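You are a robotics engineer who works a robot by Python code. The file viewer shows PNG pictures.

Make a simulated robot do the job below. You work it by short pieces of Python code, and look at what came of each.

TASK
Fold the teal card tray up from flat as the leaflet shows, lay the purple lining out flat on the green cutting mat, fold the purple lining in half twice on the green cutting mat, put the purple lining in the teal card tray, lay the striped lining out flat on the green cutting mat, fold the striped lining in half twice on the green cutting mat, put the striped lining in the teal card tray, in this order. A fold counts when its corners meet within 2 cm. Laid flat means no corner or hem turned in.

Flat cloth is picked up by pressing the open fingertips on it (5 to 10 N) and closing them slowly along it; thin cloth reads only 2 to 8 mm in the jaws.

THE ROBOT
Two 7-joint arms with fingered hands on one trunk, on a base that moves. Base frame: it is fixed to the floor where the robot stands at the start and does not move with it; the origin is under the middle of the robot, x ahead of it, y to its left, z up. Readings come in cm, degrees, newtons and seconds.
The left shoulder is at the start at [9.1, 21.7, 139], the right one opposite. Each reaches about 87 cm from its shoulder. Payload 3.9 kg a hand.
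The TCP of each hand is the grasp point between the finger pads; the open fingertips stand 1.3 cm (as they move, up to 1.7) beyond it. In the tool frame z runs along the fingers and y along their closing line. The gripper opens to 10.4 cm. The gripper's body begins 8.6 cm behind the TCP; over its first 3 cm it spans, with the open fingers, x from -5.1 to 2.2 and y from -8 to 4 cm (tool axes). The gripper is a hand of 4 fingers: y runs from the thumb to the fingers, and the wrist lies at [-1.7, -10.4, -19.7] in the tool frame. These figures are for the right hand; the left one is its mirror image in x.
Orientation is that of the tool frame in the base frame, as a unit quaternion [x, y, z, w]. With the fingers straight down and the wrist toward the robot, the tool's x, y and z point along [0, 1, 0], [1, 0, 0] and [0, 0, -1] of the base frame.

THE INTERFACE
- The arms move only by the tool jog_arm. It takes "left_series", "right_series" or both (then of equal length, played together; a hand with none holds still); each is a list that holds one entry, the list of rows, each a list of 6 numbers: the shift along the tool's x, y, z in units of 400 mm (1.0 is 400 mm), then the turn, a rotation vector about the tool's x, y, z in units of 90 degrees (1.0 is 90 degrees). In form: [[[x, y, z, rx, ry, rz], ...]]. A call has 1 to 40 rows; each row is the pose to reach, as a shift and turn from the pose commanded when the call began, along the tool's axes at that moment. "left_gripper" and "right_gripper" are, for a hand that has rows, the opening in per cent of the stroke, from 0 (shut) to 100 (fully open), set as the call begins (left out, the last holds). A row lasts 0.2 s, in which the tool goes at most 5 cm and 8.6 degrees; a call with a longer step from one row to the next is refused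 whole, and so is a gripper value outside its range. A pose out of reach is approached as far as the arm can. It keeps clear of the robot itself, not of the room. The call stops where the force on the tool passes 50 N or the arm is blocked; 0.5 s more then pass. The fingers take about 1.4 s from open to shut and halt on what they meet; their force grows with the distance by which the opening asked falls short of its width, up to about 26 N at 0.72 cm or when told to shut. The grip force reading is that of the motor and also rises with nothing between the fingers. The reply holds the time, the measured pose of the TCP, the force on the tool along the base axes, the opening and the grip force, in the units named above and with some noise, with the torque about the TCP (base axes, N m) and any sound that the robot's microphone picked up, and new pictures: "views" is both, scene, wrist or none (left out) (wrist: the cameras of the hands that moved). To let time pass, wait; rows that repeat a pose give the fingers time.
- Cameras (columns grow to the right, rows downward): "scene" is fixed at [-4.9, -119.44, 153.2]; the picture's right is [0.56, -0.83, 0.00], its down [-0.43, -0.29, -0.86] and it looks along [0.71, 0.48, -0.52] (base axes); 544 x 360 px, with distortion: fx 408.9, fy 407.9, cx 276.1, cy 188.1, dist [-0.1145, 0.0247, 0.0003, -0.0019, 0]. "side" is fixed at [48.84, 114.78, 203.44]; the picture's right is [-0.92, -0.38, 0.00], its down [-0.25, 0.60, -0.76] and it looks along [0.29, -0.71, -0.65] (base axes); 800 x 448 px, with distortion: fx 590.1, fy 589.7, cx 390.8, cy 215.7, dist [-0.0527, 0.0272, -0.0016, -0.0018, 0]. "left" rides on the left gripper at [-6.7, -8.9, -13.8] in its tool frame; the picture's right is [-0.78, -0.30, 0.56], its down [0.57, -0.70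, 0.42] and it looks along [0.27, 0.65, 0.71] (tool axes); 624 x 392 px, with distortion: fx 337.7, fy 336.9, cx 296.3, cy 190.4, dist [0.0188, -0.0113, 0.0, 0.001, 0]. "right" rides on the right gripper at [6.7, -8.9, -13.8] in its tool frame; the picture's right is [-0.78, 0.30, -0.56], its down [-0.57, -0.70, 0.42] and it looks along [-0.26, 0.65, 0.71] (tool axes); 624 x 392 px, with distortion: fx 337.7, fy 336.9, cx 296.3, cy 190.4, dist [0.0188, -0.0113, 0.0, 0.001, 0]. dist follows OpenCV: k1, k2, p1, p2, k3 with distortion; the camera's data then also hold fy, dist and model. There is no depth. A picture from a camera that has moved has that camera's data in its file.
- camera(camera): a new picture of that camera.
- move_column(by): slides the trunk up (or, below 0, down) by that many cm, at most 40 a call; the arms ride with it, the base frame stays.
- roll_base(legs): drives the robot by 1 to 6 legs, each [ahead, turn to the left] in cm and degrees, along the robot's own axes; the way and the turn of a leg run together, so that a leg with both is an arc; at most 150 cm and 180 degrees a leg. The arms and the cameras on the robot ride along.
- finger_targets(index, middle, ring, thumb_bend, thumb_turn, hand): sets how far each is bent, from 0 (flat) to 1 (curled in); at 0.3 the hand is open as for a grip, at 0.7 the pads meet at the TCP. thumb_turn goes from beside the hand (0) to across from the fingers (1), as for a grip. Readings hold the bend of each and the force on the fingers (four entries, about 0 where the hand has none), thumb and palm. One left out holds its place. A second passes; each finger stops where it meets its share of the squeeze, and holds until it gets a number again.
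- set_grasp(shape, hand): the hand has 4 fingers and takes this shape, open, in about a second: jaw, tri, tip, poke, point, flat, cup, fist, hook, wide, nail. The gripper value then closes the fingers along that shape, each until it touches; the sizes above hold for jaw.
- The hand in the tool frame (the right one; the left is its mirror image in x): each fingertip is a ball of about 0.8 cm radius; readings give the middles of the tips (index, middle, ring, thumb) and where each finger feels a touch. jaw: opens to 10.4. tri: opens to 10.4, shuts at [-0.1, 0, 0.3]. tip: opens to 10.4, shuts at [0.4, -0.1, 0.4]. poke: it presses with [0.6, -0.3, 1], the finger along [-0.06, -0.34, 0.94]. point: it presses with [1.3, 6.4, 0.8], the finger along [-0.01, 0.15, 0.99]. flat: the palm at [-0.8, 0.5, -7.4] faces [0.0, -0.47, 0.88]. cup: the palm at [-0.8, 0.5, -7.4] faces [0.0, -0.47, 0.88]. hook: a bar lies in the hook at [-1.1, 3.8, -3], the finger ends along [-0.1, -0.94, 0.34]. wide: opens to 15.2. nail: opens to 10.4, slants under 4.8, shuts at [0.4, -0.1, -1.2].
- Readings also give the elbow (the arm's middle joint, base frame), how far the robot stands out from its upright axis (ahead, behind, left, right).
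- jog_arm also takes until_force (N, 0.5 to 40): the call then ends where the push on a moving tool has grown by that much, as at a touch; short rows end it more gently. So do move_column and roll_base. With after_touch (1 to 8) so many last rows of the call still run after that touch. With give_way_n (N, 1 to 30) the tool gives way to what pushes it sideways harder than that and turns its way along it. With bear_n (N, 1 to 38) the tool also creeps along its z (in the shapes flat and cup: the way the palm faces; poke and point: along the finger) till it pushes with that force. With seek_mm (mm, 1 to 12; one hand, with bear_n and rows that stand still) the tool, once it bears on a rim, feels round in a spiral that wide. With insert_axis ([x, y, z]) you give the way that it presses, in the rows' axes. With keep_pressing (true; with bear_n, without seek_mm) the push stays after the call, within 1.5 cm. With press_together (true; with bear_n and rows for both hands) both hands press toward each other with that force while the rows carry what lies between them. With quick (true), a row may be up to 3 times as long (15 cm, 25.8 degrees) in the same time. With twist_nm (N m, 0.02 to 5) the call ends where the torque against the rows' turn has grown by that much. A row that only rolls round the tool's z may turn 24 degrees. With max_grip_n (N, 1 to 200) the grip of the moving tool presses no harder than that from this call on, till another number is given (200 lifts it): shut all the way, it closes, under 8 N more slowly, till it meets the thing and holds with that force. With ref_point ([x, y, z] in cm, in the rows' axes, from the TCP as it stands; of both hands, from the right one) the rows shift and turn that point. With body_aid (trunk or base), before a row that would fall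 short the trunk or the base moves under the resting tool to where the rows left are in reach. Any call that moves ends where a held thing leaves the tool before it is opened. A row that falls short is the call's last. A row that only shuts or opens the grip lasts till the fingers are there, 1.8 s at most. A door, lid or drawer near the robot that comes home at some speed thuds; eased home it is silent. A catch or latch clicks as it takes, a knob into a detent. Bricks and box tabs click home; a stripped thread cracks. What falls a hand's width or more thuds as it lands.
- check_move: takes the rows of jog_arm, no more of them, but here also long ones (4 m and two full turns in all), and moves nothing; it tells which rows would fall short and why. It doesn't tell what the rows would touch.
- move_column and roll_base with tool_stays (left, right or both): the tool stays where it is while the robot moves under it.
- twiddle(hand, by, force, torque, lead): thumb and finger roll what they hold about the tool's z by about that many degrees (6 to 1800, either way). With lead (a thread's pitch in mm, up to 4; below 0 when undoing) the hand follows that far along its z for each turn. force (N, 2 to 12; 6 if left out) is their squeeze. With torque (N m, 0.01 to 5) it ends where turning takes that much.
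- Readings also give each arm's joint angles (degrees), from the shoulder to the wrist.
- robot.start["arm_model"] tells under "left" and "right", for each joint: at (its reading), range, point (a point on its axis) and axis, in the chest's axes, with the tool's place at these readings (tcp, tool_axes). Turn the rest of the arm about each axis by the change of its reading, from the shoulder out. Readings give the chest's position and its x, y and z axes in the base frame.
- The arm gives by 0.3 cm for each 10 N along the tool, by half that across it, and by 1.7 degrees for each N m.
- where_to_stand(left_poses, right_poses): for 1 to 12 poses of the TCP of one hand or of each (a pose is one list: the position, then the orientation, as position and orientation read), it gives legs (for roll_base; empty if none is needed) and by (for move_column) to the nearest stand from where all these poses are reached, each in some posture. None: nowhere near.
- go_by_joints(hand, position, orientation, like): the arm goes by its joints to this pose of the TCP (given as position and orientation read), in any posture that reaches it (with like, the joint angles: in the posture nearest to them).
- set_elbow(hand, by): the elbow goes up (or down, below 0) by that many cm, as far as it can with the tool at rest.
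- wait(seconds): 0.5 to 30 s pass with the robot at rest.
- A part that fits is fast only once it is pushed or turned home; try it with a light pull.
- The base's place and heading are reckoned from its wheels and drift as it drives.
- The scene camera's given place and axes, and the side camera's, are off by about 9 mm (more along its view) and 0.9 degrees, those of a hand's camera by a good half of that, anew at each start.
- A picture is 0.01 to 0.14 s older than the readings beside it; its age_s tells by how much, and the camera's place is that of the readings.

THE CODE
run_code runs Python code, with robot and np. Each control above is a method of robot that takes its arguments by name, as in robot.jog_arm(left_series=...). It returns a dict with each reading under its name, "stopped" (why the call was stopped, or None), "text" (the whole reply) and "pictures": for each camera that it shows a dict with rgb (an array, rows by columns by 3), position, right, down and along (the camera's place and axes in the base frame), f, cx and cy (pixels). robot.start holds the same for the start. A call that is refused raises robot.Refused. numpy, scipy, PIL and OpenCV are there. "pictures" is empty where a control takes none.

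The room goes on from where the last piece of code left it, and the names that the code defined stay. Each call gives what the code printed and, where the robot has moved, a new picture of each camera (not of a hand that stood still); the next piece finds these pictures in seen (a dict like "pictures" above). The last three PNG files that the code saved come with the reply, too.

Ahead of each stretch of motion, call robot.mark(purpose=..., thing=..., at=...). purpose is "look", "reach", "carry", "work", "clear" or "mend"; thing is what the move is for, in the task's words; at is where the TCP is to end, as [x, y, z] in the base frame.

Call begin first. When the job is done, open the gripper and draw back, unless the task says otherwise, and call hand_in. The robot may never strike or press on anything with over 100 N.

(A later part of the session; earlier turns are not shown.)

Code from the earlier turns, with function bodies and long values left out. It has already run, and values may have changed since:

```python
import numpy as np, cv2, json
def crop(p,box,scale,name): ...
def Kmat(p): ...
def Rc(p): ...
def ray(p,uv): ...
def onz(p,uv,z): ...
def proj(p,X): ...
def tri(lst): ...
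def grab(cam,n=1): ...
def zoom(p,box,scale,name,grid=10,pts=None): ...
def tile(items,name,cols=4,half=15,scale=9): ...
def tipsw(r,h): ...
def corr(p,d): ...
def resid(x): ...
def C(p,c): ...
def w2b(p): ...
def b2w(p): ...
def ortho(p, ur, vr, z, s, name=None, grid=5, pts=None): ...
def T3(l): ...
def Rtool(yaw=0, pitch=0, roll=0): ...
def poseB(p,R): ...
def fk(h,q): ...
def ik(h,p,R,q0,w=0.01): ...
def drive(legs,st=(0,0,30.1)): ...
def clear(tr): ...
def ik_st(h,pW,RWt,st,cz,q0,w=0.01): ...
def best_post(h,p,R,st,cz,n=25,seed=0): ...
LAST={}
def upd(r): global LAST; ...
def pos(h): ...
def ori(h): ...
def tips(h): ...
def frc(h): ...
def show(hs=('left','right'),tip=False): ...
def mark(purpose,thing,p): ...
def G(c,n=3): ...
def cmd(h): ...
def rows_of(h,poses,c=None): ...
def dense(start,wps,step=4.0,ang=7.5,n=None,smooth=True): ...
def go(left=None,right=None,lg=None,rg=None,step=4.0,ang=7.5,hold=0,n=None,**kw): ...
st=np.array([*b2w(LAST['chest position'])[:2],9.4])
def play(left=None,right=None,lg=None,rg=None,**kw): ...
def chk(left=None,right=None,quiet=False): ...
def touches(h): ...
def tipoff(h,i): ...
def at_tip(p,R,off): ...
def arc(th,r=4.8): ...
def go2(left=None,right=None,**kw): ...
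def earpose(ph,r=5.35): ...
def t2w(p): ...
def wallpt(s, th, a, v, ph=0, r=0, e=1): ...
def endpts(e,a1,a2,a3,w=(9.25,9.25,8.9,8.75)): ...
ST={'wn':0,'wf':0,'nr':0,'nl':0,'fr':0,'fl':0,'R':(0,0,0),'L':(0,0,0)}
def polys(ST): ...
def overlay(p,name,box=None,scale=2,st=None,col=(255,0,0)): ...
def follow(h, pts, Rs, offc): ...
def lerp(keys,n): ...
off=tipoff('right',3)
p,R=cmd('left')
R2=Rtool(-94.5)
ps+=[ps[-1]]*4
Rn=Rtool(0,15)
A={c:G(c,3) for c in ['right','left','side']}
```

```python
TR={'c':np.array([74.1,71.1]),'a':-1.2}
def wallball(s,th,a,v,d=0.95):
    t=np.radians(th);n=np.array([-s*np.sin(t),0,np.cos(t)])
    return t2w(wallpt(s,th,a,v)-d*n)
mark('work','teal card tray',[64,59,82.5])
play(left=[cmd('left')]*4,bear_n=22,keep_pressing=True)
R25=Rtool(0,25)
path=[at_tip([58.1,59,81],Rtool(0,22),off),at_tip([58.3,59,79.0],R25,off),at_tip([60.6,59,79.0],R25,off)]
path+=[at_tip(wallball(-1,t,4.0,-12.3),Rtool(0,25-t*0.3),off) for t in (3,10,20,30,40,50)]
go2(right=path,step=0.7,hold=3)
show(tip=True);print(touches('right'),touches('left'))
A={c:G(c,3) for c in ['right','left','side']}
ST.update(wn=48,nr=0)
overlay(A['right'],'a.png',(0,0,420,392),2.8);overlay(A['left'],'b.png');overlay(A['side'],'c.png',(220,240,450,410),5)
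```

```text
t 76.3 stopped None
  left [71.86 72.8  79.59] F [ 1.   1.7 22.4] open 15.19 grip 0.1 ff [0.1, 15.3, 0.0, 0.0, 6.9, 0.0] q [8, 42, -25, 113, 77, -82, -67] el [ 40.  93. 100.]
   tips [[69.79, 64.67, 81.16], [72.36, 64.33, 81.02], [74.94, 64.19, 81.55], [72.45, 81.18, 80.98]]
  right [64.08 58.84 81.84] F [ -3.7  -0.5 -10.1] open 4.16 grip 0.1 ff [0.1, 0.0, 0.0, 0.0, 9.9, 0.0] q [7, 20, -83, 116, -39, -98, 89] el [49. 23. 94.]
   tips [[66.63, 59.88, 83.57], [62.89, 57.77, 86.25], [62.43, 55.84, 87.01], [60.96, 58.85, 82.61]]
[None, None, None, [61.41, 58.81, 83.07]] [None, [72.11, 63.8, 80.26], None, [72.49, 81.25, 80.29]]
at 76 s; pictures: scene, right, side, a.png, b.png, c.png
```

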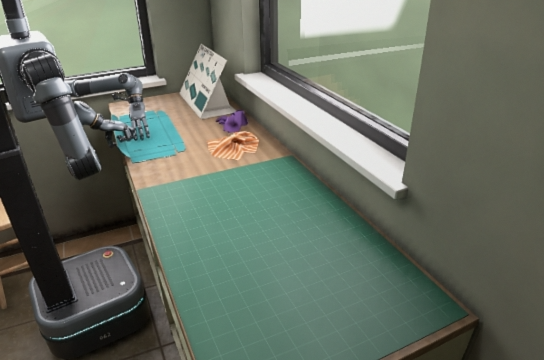

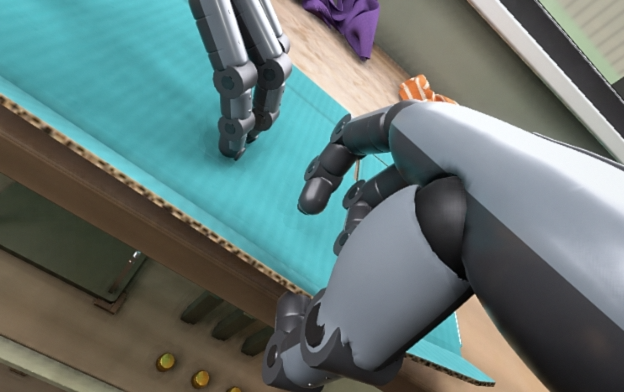

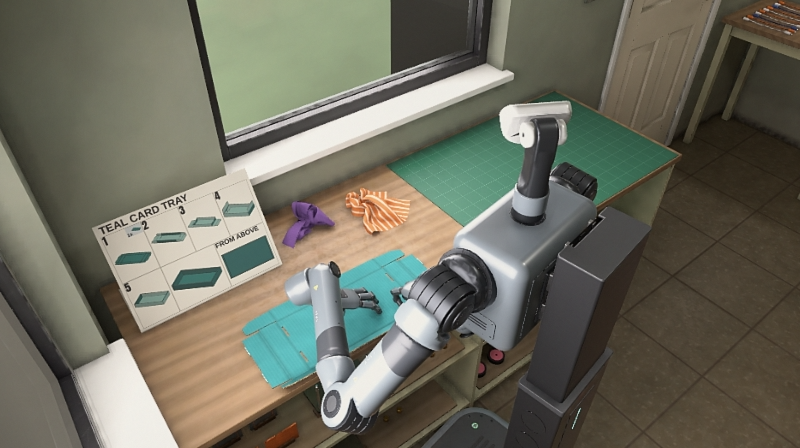

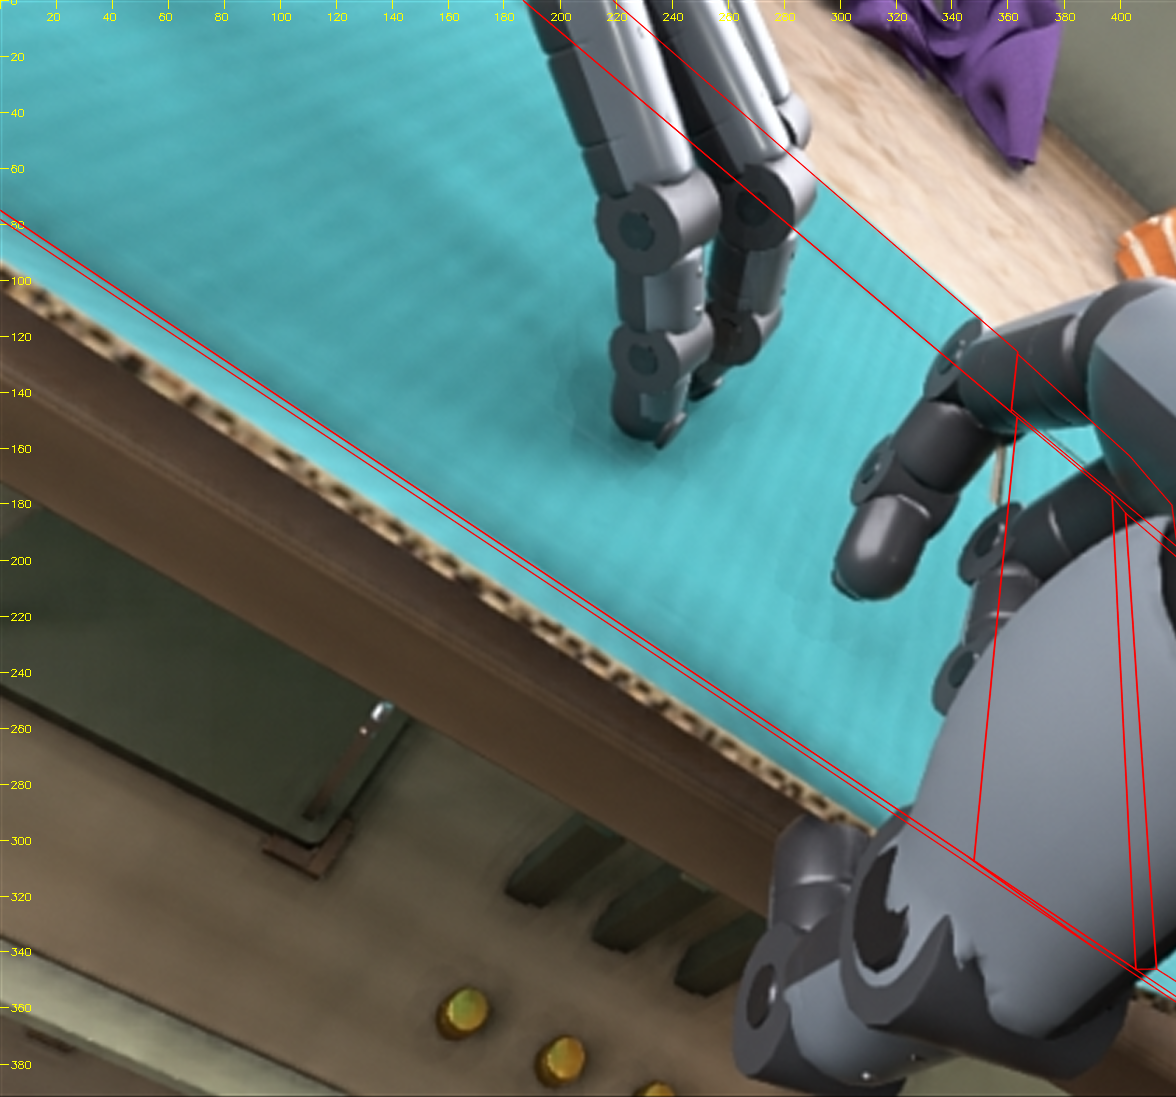

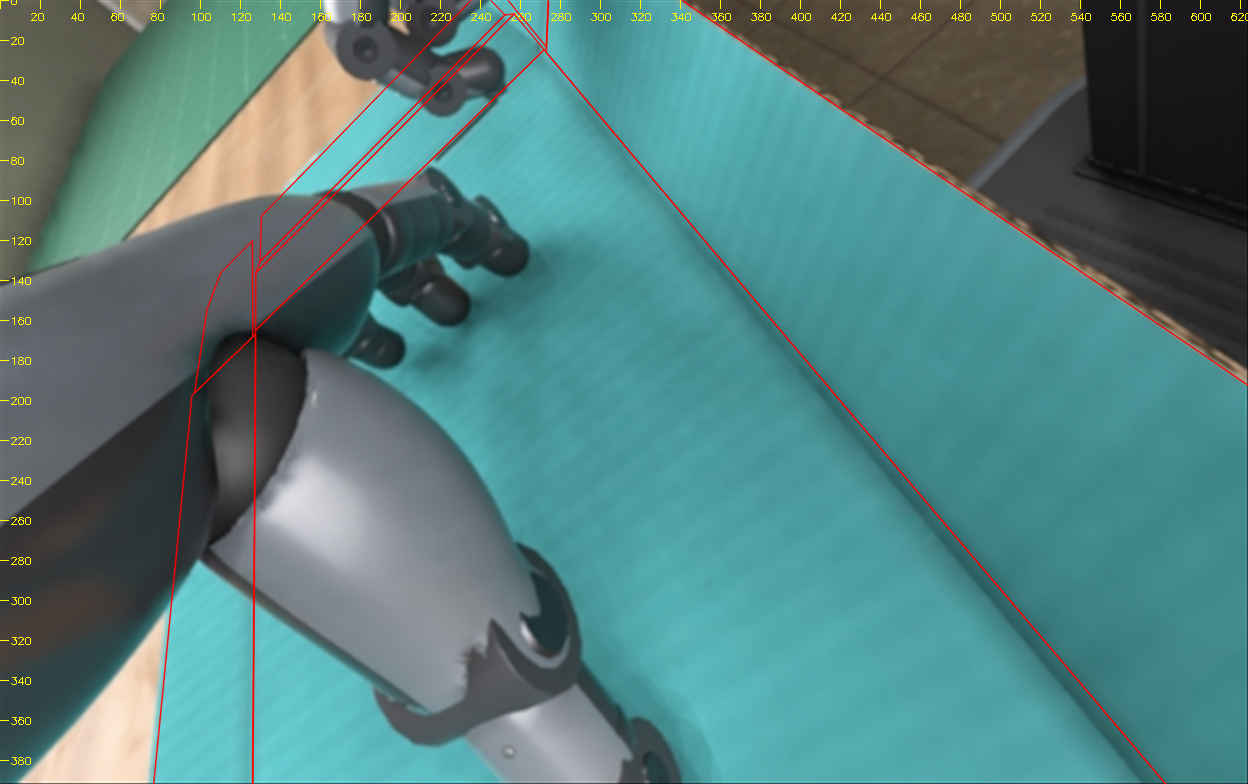

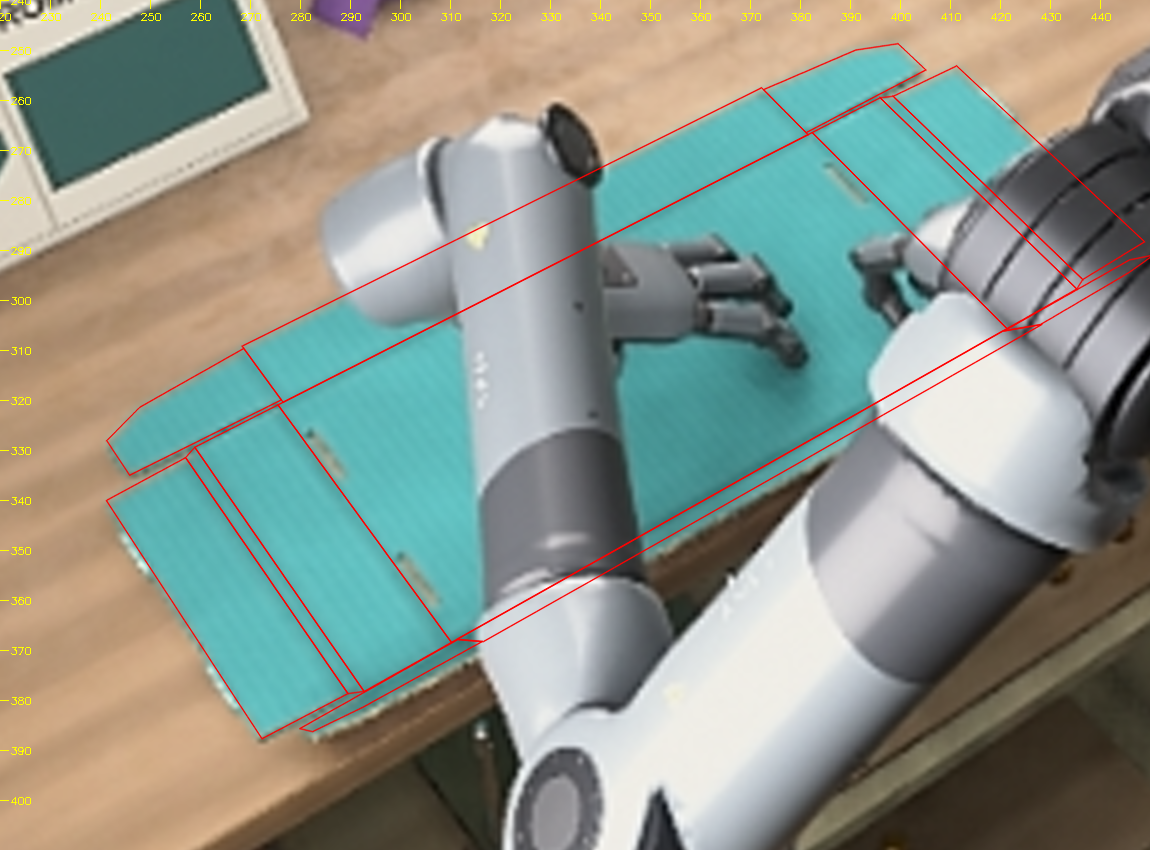

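```python
mark('work','teal card tray',[69,59,83])
play(left=[cmd('left')]*4,bear_n=30,keep_pressing=True)
path=[at_tip(wallball(-1,t,a,-12.3),Rtool(0,pt),off) for t,a,pt in ((60,4.1,8),(70,4.2,6),(80,4.3,4),(90,4.3,2),(100,4.3,0),(110,4.3,0),(122,4.3,0))]
go2(right=path,step=0.6,hold=4)
show(tip=True);print(touches('right'),touches('left'))
A={c:G(c,2) for c in ['right','left','side']}
ST.update(wn=118,nr=0)
overlay(A['right'],'a.png',(0,0,420,392),2.8);overlay(A['left'],'b.png');overlay(A['side'],'c.png',(220,240,450,410),5)
```

```text
t 80.7 stopped None
  left [71.84 72.84 79.58] F [ 7.4  1.6 28.5] open 15.19 grip 0.0 ff [0.1, 19.0, 0.0, 0.0, 9.9, 0.1] q [8, 42, -25, 113, 76, -82, -68] el [ 40.  93. 100.]
   tips [[69.83, 64.69, 81.15], [72.44, 64.42, 81.12], [74.98, 64.27, 81.58], [72.35, 81.32, 80.98]]
  right [68.51 58.83 83.41] F [-13.6  -1.8   2.9] open 4.27 grip 0.1 ff [0.0, 0.0, 0.0, 0.1, 13.6, 0.0] q [9, 18, -70, 118, -22, -99, 79] el [51. 25. 94.]
   tips [[71.34, 59.87, 84.64], [68.16, 57.74, 87.96], [67.87, 55.8, 88.78], [65.49, 58.8, 84.7]]
[None, None, None, [66.07, 58.3, 83.96]] [None, [72.0, 63.86, 80.33], None, [72.33, 81.35, 80.35]]
at 81 s; pictures: scene, right, side, a.png, b.png, c.png
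```

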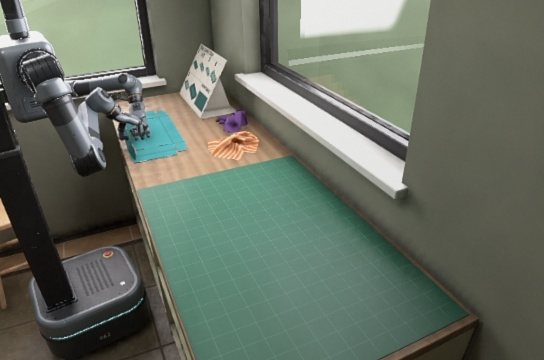

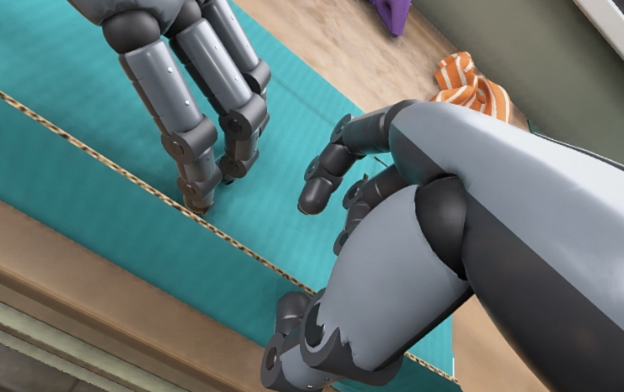

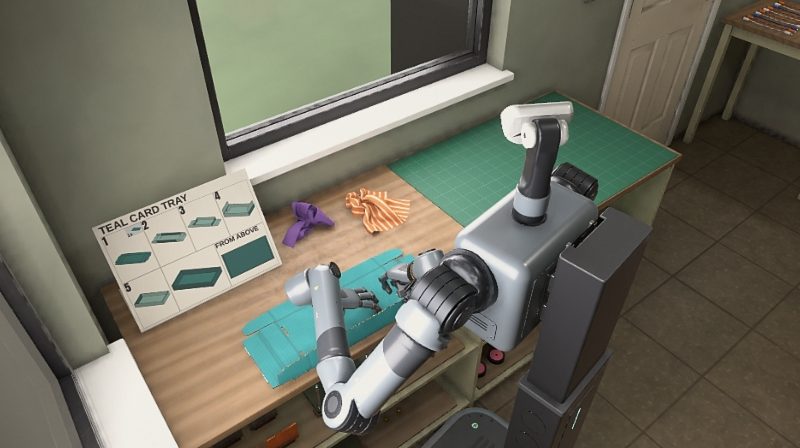

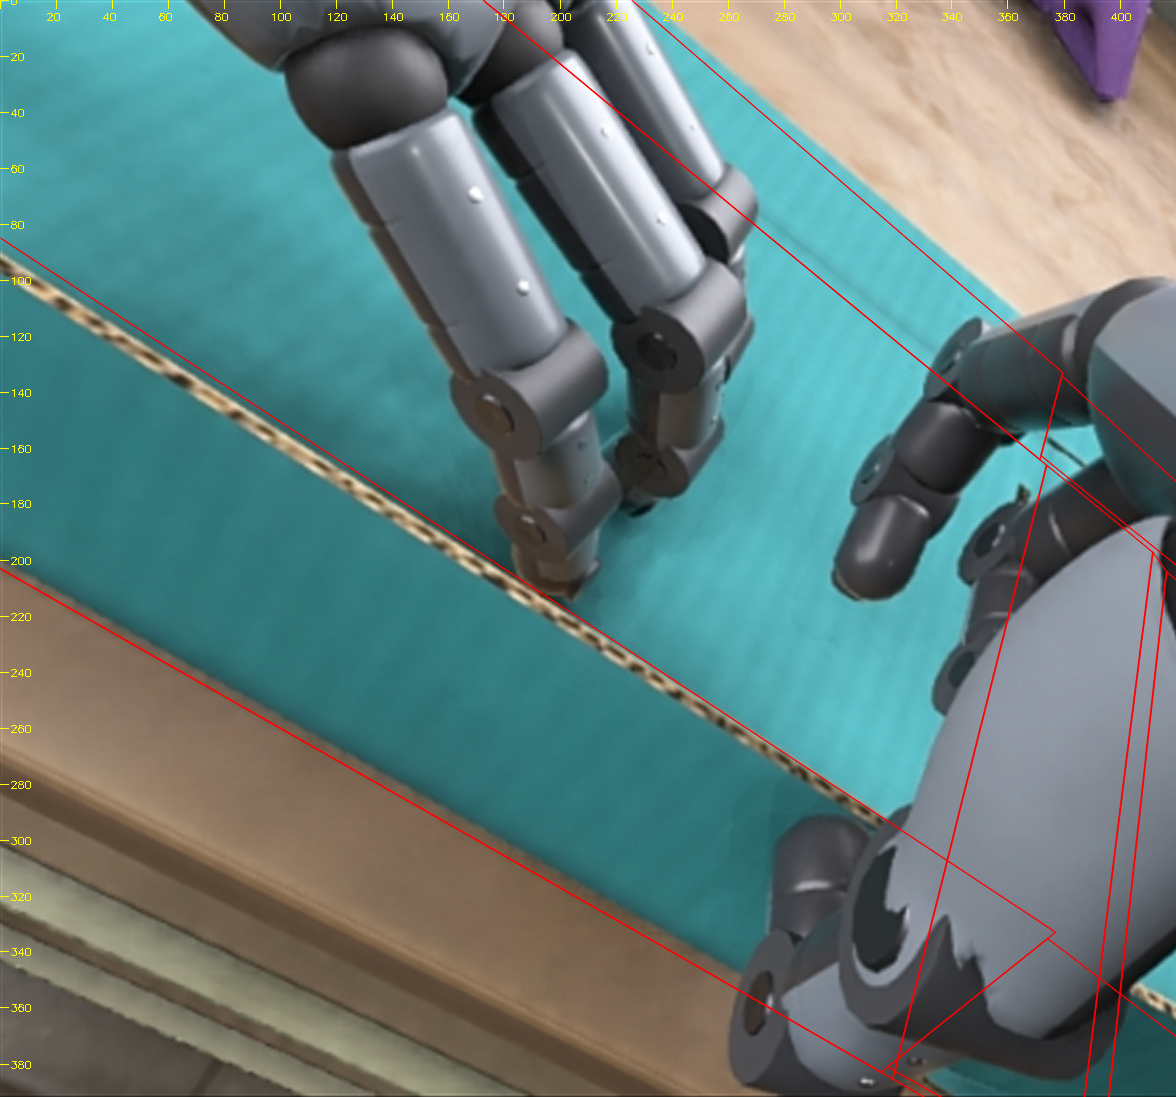

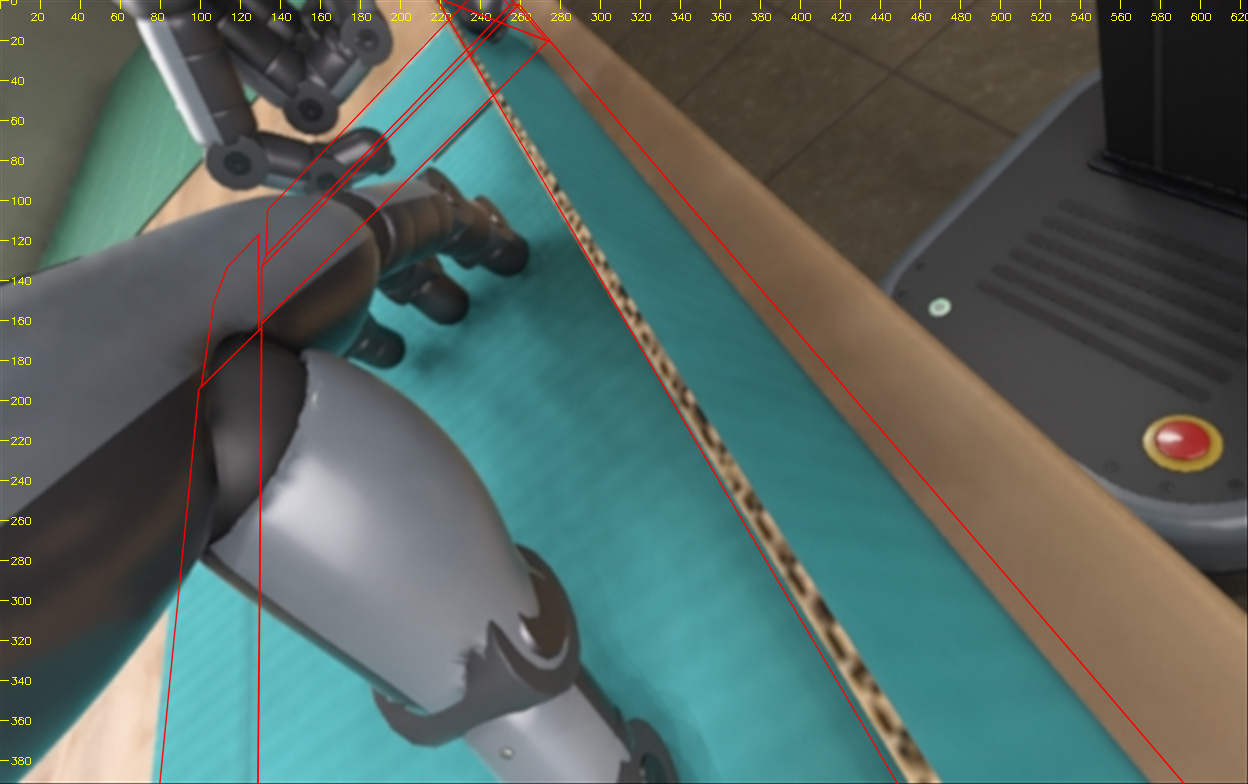

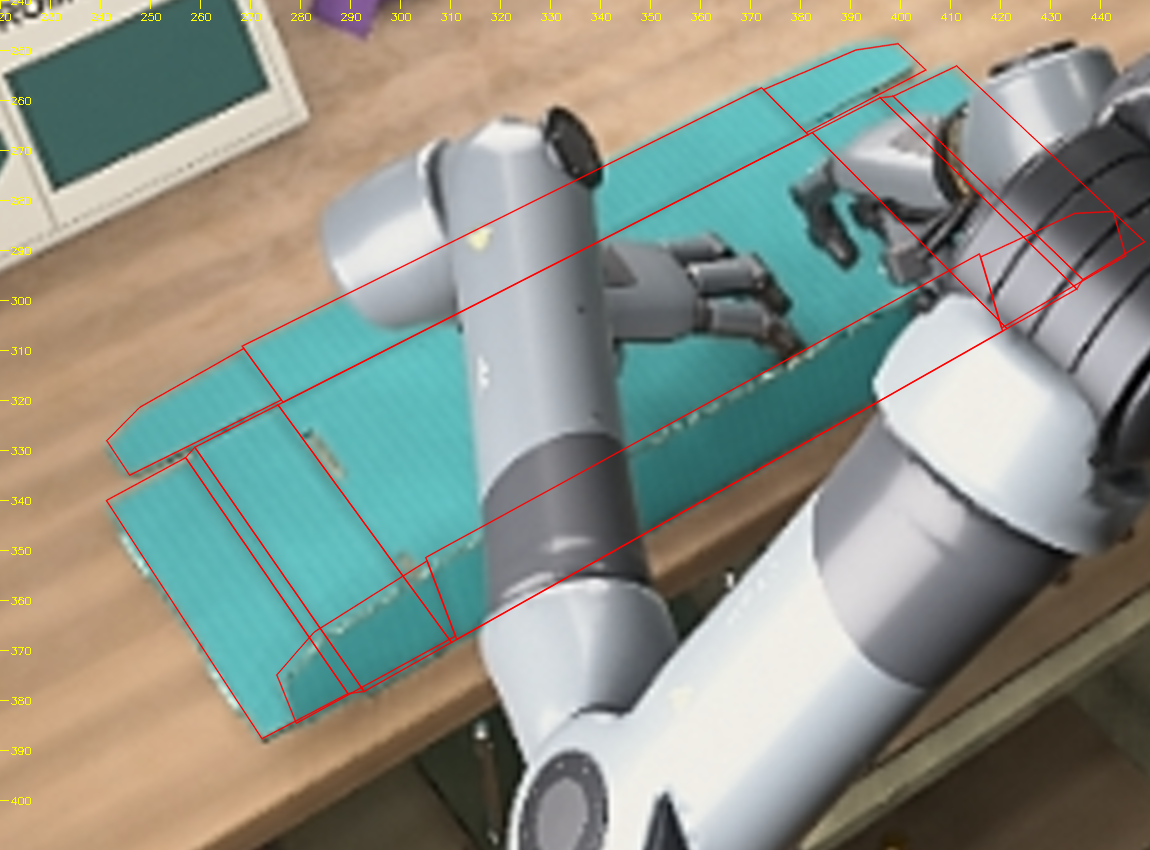

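```python
path=[at_tip(wallball(-1,t,a,-12.3),Rtool(0,pt),off) for t,a,pt in ((127,4.4,0),(133,4.4,0))]
go2(right=path,step=0.4,hold=3)
show(['right']);print(touches('right'))
pk=G('right',1);pl_=G('left',1)
path=[at_tip(wallball(-1,t,a,-12.3),Rtool(0,pt),off) for t,a,pt in ((115,4.3,0),(95,4.3,0),(75,4.3,0))]
go2(right=path,step=1.2,hold=1)
show(tip=True);print(touches('right'),touches('left'))
A={c:G(c,2) for c in ['right','left','side']}
TR={'c':np.array([74.2,71.1]),'a':-0.8}
ST.update(wn=122);overlay(pl_,'a.png')
ST.update(wn=90,nr=0)
overlay(A['left'],'b.png');overlay(A['side'],'c.png',(220,240,450,410),5)
```

```text
t 82.3 stopped None
  right [69.96 59.06 82.98] F [-7.1 -0.9  2.5] open 4.2 grip 0.0 ff [0.0, 0.1, 0.0, 0.0, 7.0, 0.0] q [10, 17, -69, 117, -21, -98, 78] el [51. 25. 94.]
[None, None, None, [67.69, 58.65, 83.53]]
t 83.7 stopped None
  left [71.81 72.86 79.55] F [ 2.4  1.6 29.9] open 15.19 grip 0.0 ff [0.0, 19.1, 0.1, 0.0, 10.9, 0.0] q [8, 42, -25, 113, 77, -82, -68] el [ 41.  93. 100.]
   tips [[69.71, 64.74, 81.14], [72.31, 64.43, 81.09], [74.86, 64.26, 81.55], [72.4, 81.3, 80.93]]
  right [65.72 58.82 82.53] F [-0.6 -0.4  0. ] open 4.16 grip 0.0 ff [0.0, 0.0, 0.0, 0.0, 0.2, 0.0] q [7, 18, -75, 119, -26, -100, 82] el [50. 24. 94.]
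   tips [[68.54, 59.85, 83.77], [65.33, 57.76, 87.08], [65.01, 55.83, 87.91], [62.81, 58.92, 83.87]]
None [None, [72.04, 63.93, 80.36], None, [72.24, 81.33, 80.24]]
at 84 s; pictures: scene, right, side, a.png, b.png, c.png
```

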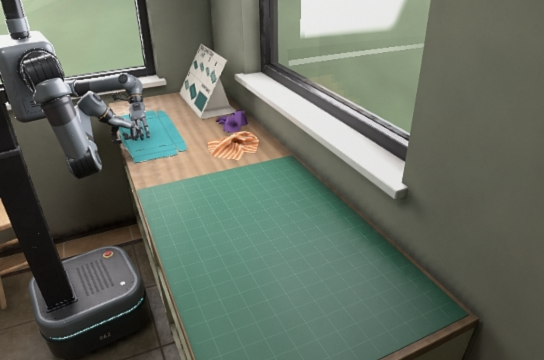

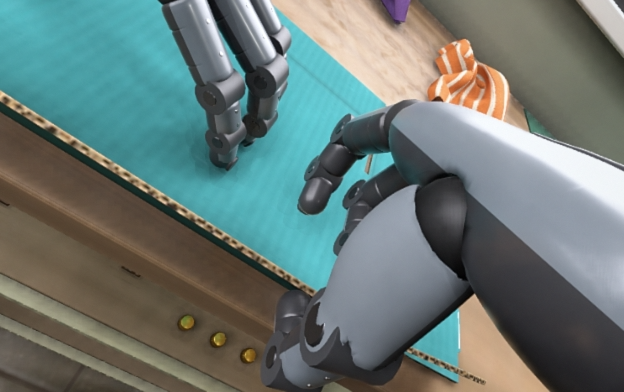

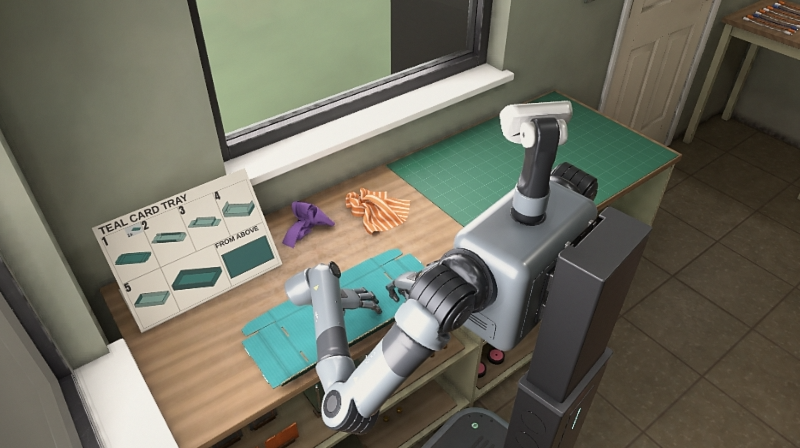

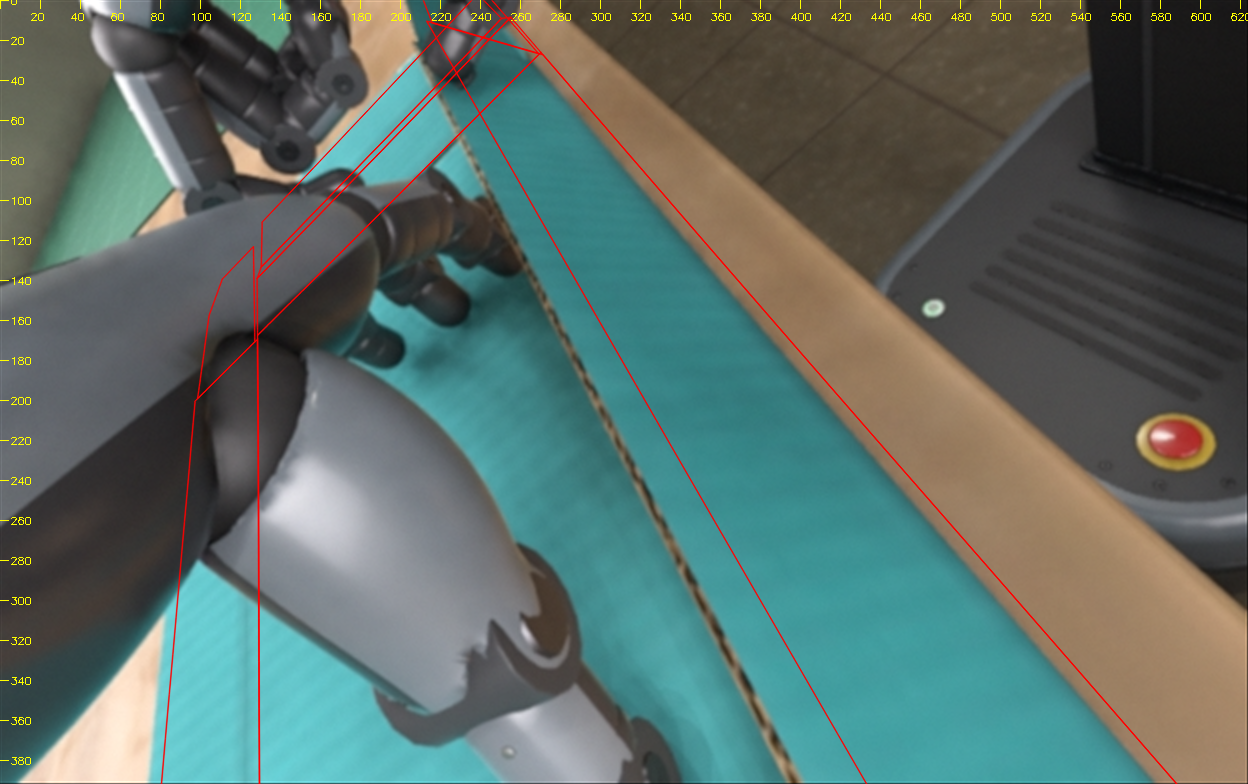

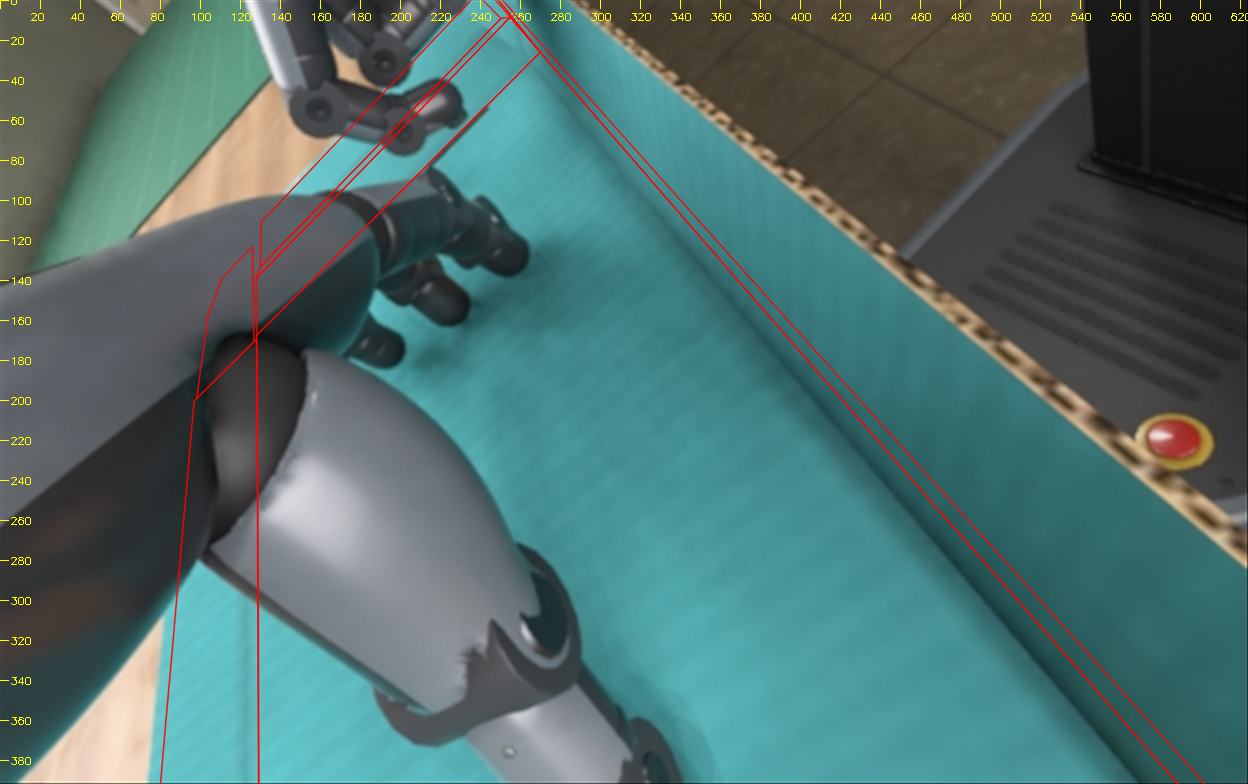

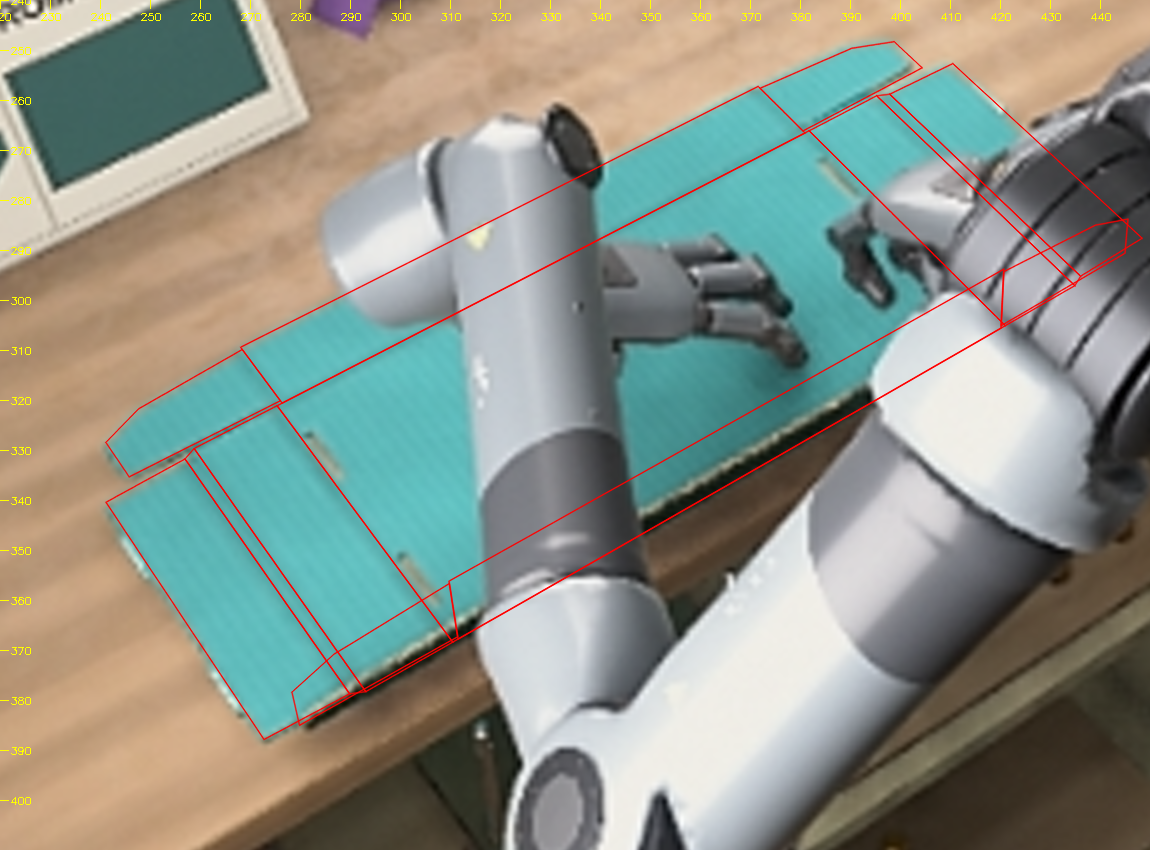

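```python
mark('work','teal card tray',[72,59,80.8])
p=pos('left');RL=Rtool(-90.8)
go(left=[(p+[0.3,0,0.7],RL),([73.6,73,80.3],RL),([73.8,73,79.9],RL)],step=1.0)
play(left=[cmd('left')]*5,bear_n=22,keep_pressing=True)
path=[at_tip(wallball(-1,t,4.2,-12.3),Rtool(0,0),off) for t in (90,105,120,135,150,160,170)]
go2(right=path,step=0.8,hold=3)
show(tip=True);print(touches('right'))
pl_=G('left',1)
path=[at_tip(wallball(-1,t,4.3,-12.3),Rtool(0,0),off) for t in (150,130,110,90,75)]
go2(right=path,step=1.4,hold=1)
show(tip=True);print(touches('right'),touches('left'))
A={c:G(c,2) for c in ['right','left','side']}
TR={'c':np.array([74.3,71.1]),'a':-0.8}
ST.update(wn=168);overlay(pl_,'a.png')
ST.update(wn=90,nr=0)
overlay(A['left'],'b.png');overlay(A['side'],'c.png',(220,240,450,410),5)
```

```text
t 89.8 stopped None
  left [73.57 72.99 79.59] F [ 2.9  2.6 22.9] open 15.19 grip 0.1 ff [0.1, 17.7, 0.0, 0.0, 4.6, 0.1] q [10, 41, -26, 110, 76, -81, -65] el [ 42.  93. 100.]
   tips [[71.95, 64.74, 81.11], [74.5, 64.54, 81.09], [77.12, 64.56, 81.5], [73.75, 81.36, 80.98]]
  right [71.57 58.94 81.38] F [-8.9 -2.5 15.5] open 4.35 grip 0.1 ff [0.1, 0.0, 0.0, 0.0, 17.7, 0.1] q [11, 18, -68, 114, -19, -94, 79] el [52. 24. 94.]
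   tips [[74.4, 59.96, 82.6], [71.24, 57.85, 85.93], [70.93, 55.91, 86.75], [68.59, 58.98, 82.77]]
[None, None, None, [69.29, 58.44, 82.03]]
t 91.3 stopped None
  left [73.6  72.96 79.63] F [ 0.4  1.9 23.1] open 15.19 grip 0.0 ff [0.0, 18.2, 0.1, 0.0, 4.7, 0.0] q [10, 41, -26, 110, 76, -81, -65] el [ 42.  93. 100.]
   tips [[71.96, 64.73, 81.19], [74.51, 64.53, 81.15], [77.14, 64.52, 81.55], [73.67, 81.49, 81.0]]
  right [65.54 58.66 82.55] F [ 0.3 -0.3  0.3] open 4.22 grip 0.0 ff [0.1, 0.3, 0.1, 0.0, 0.1, 0.1] q [7, 19, -75, 119, -27, -100, 82] el [50. 24. 94.]
   tips [[68.35, 59.69, 83.81], [65.12, 57.6, 87.1], [64.81, 55.67, 87.93], [62.6, 58.61, 83.92]]
None [None, [74.49, 63.99, 80.24], None, [73.7, 81.53, 80.3]]
at 91 s; pictures: scene, left, side, a.png, b.png, c.png
```

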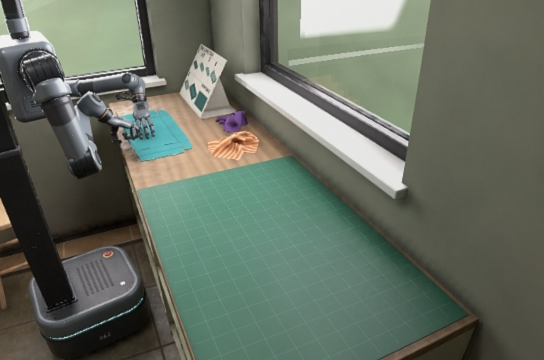

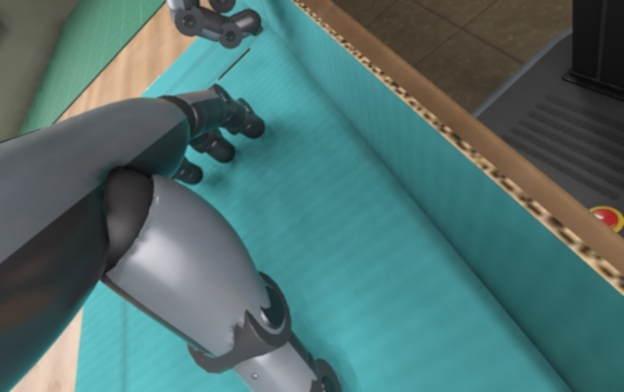

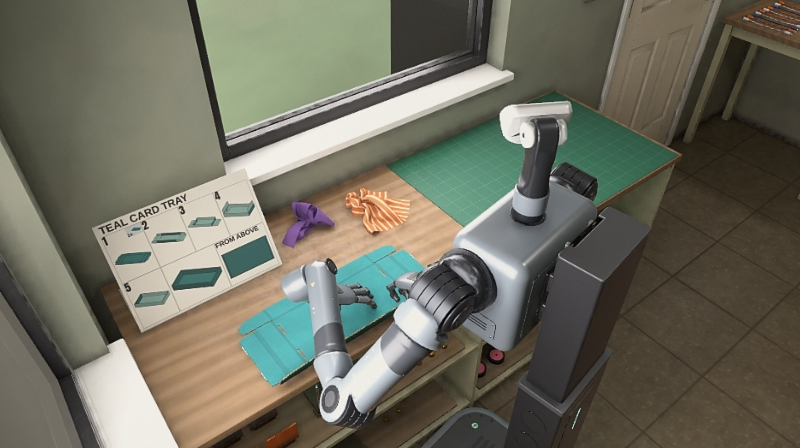

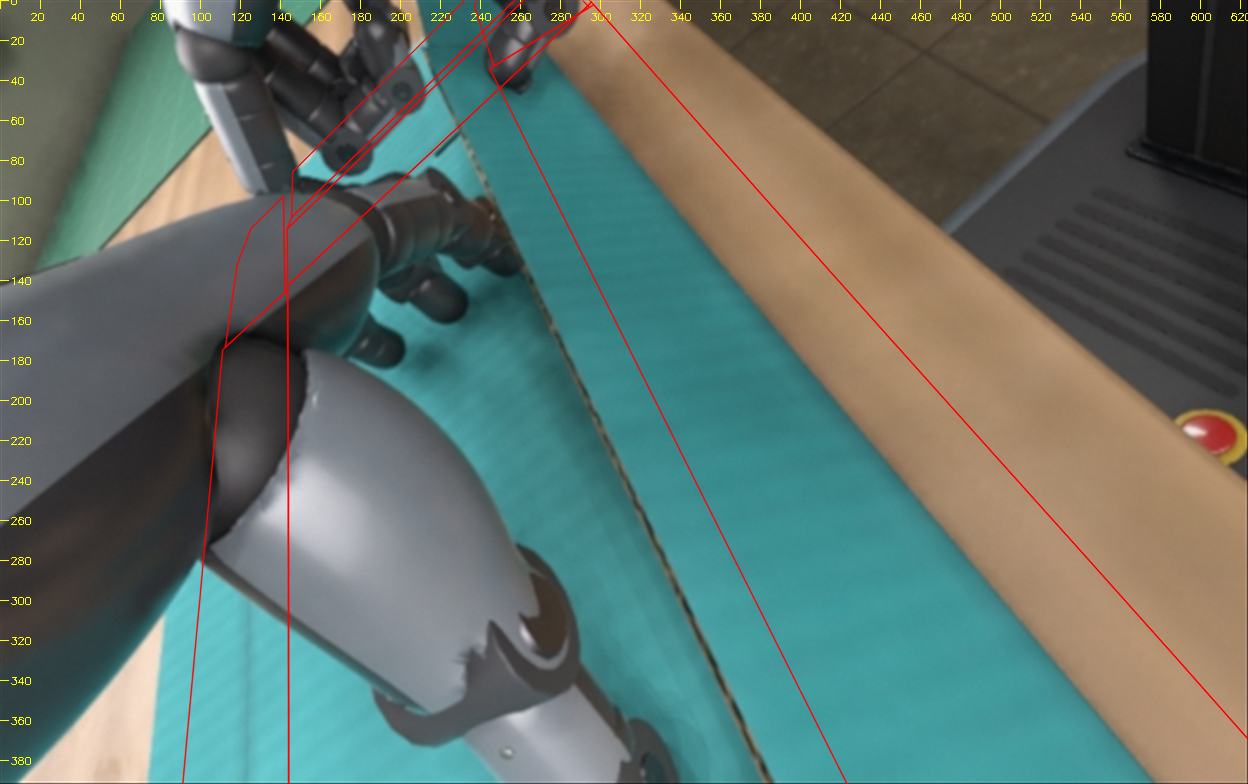

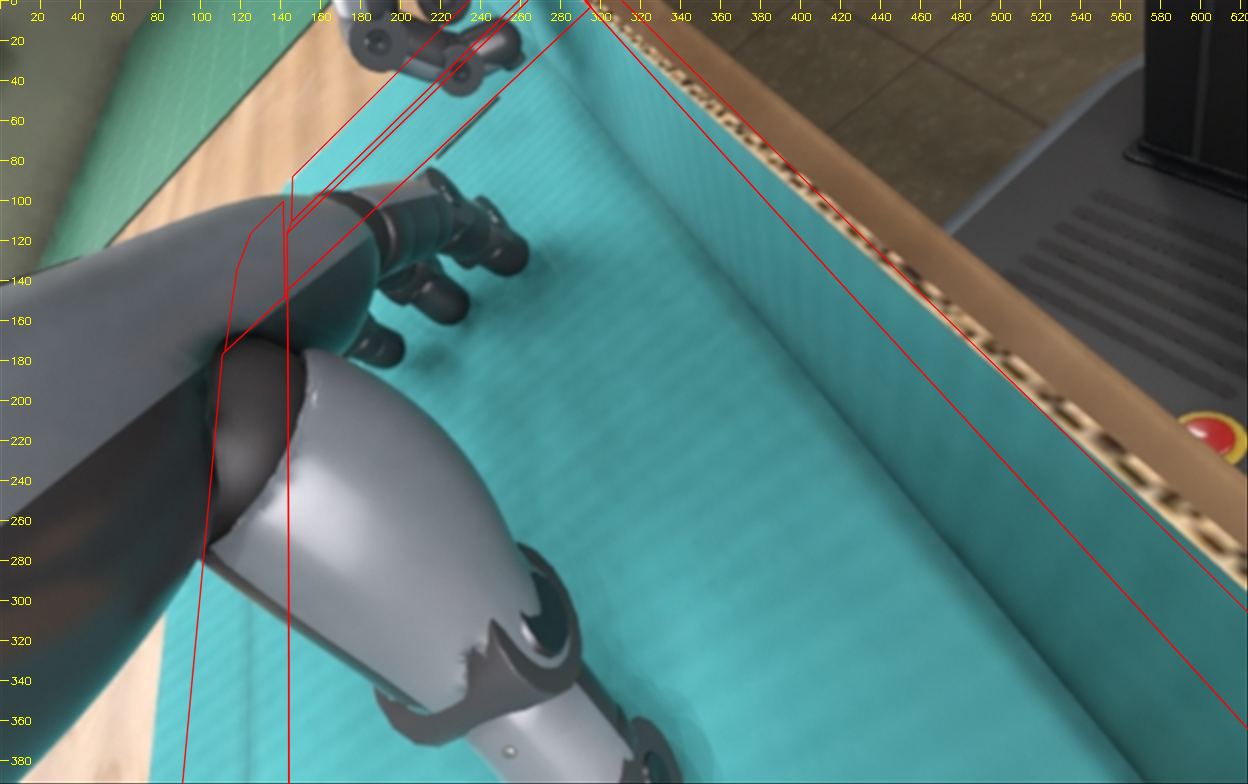

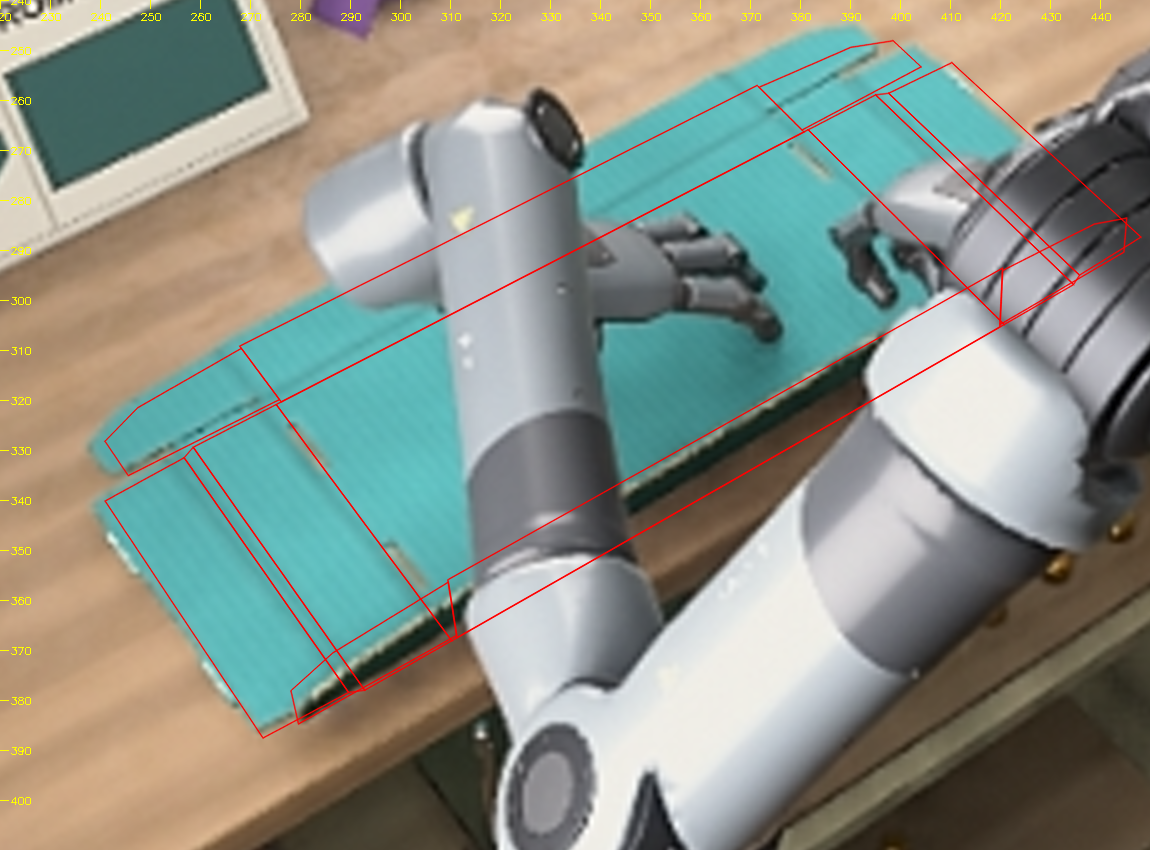

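```python
A={c:G(c,3) for c in ['side','right']}
ortho(A['side'],(55,100),(38,102),80.2,18,'a.png',2)
ortho(A['right'],(58,92),(38,80),80.3,24,'b.png',1)
offi=tipoff('right',0);print(offi,off)
for pt in (-28,):
    Rf=Rtool(0,pt)
    chk(right=[at_tip([69,59.5,89],Rtool(0,-5),offi),at_tip([83,59.5,87],Rf,offi),at_tip([83,59.5,81],Rf,offi),at_tip([80,59.5,81],Rf,offi),at_tip([78,59.5,84],Rtool(0,-10),offi),at_tip([73,59.5,84],Rtool(0,0),offi)])
print(ik_st('right',*at_tip([83,59.5,81],Rf,offi),st,122,LAST['right_joint angles']))
```

```text
[ 1.03  2.82 -1.24] [ 0.12 -2.95 -1.21]
every row is in reach
(array([  23.20281388,    9.08475002,  -43.56909983,   96.83998536,
         15.15379317, -101.00577659,   60.83100312]), np.float64(0.021129363504678703), array([58.13357112, 30.47457372, 96.29105144]))
at 91 s; pictures: scene, side, a.png, b.png
```

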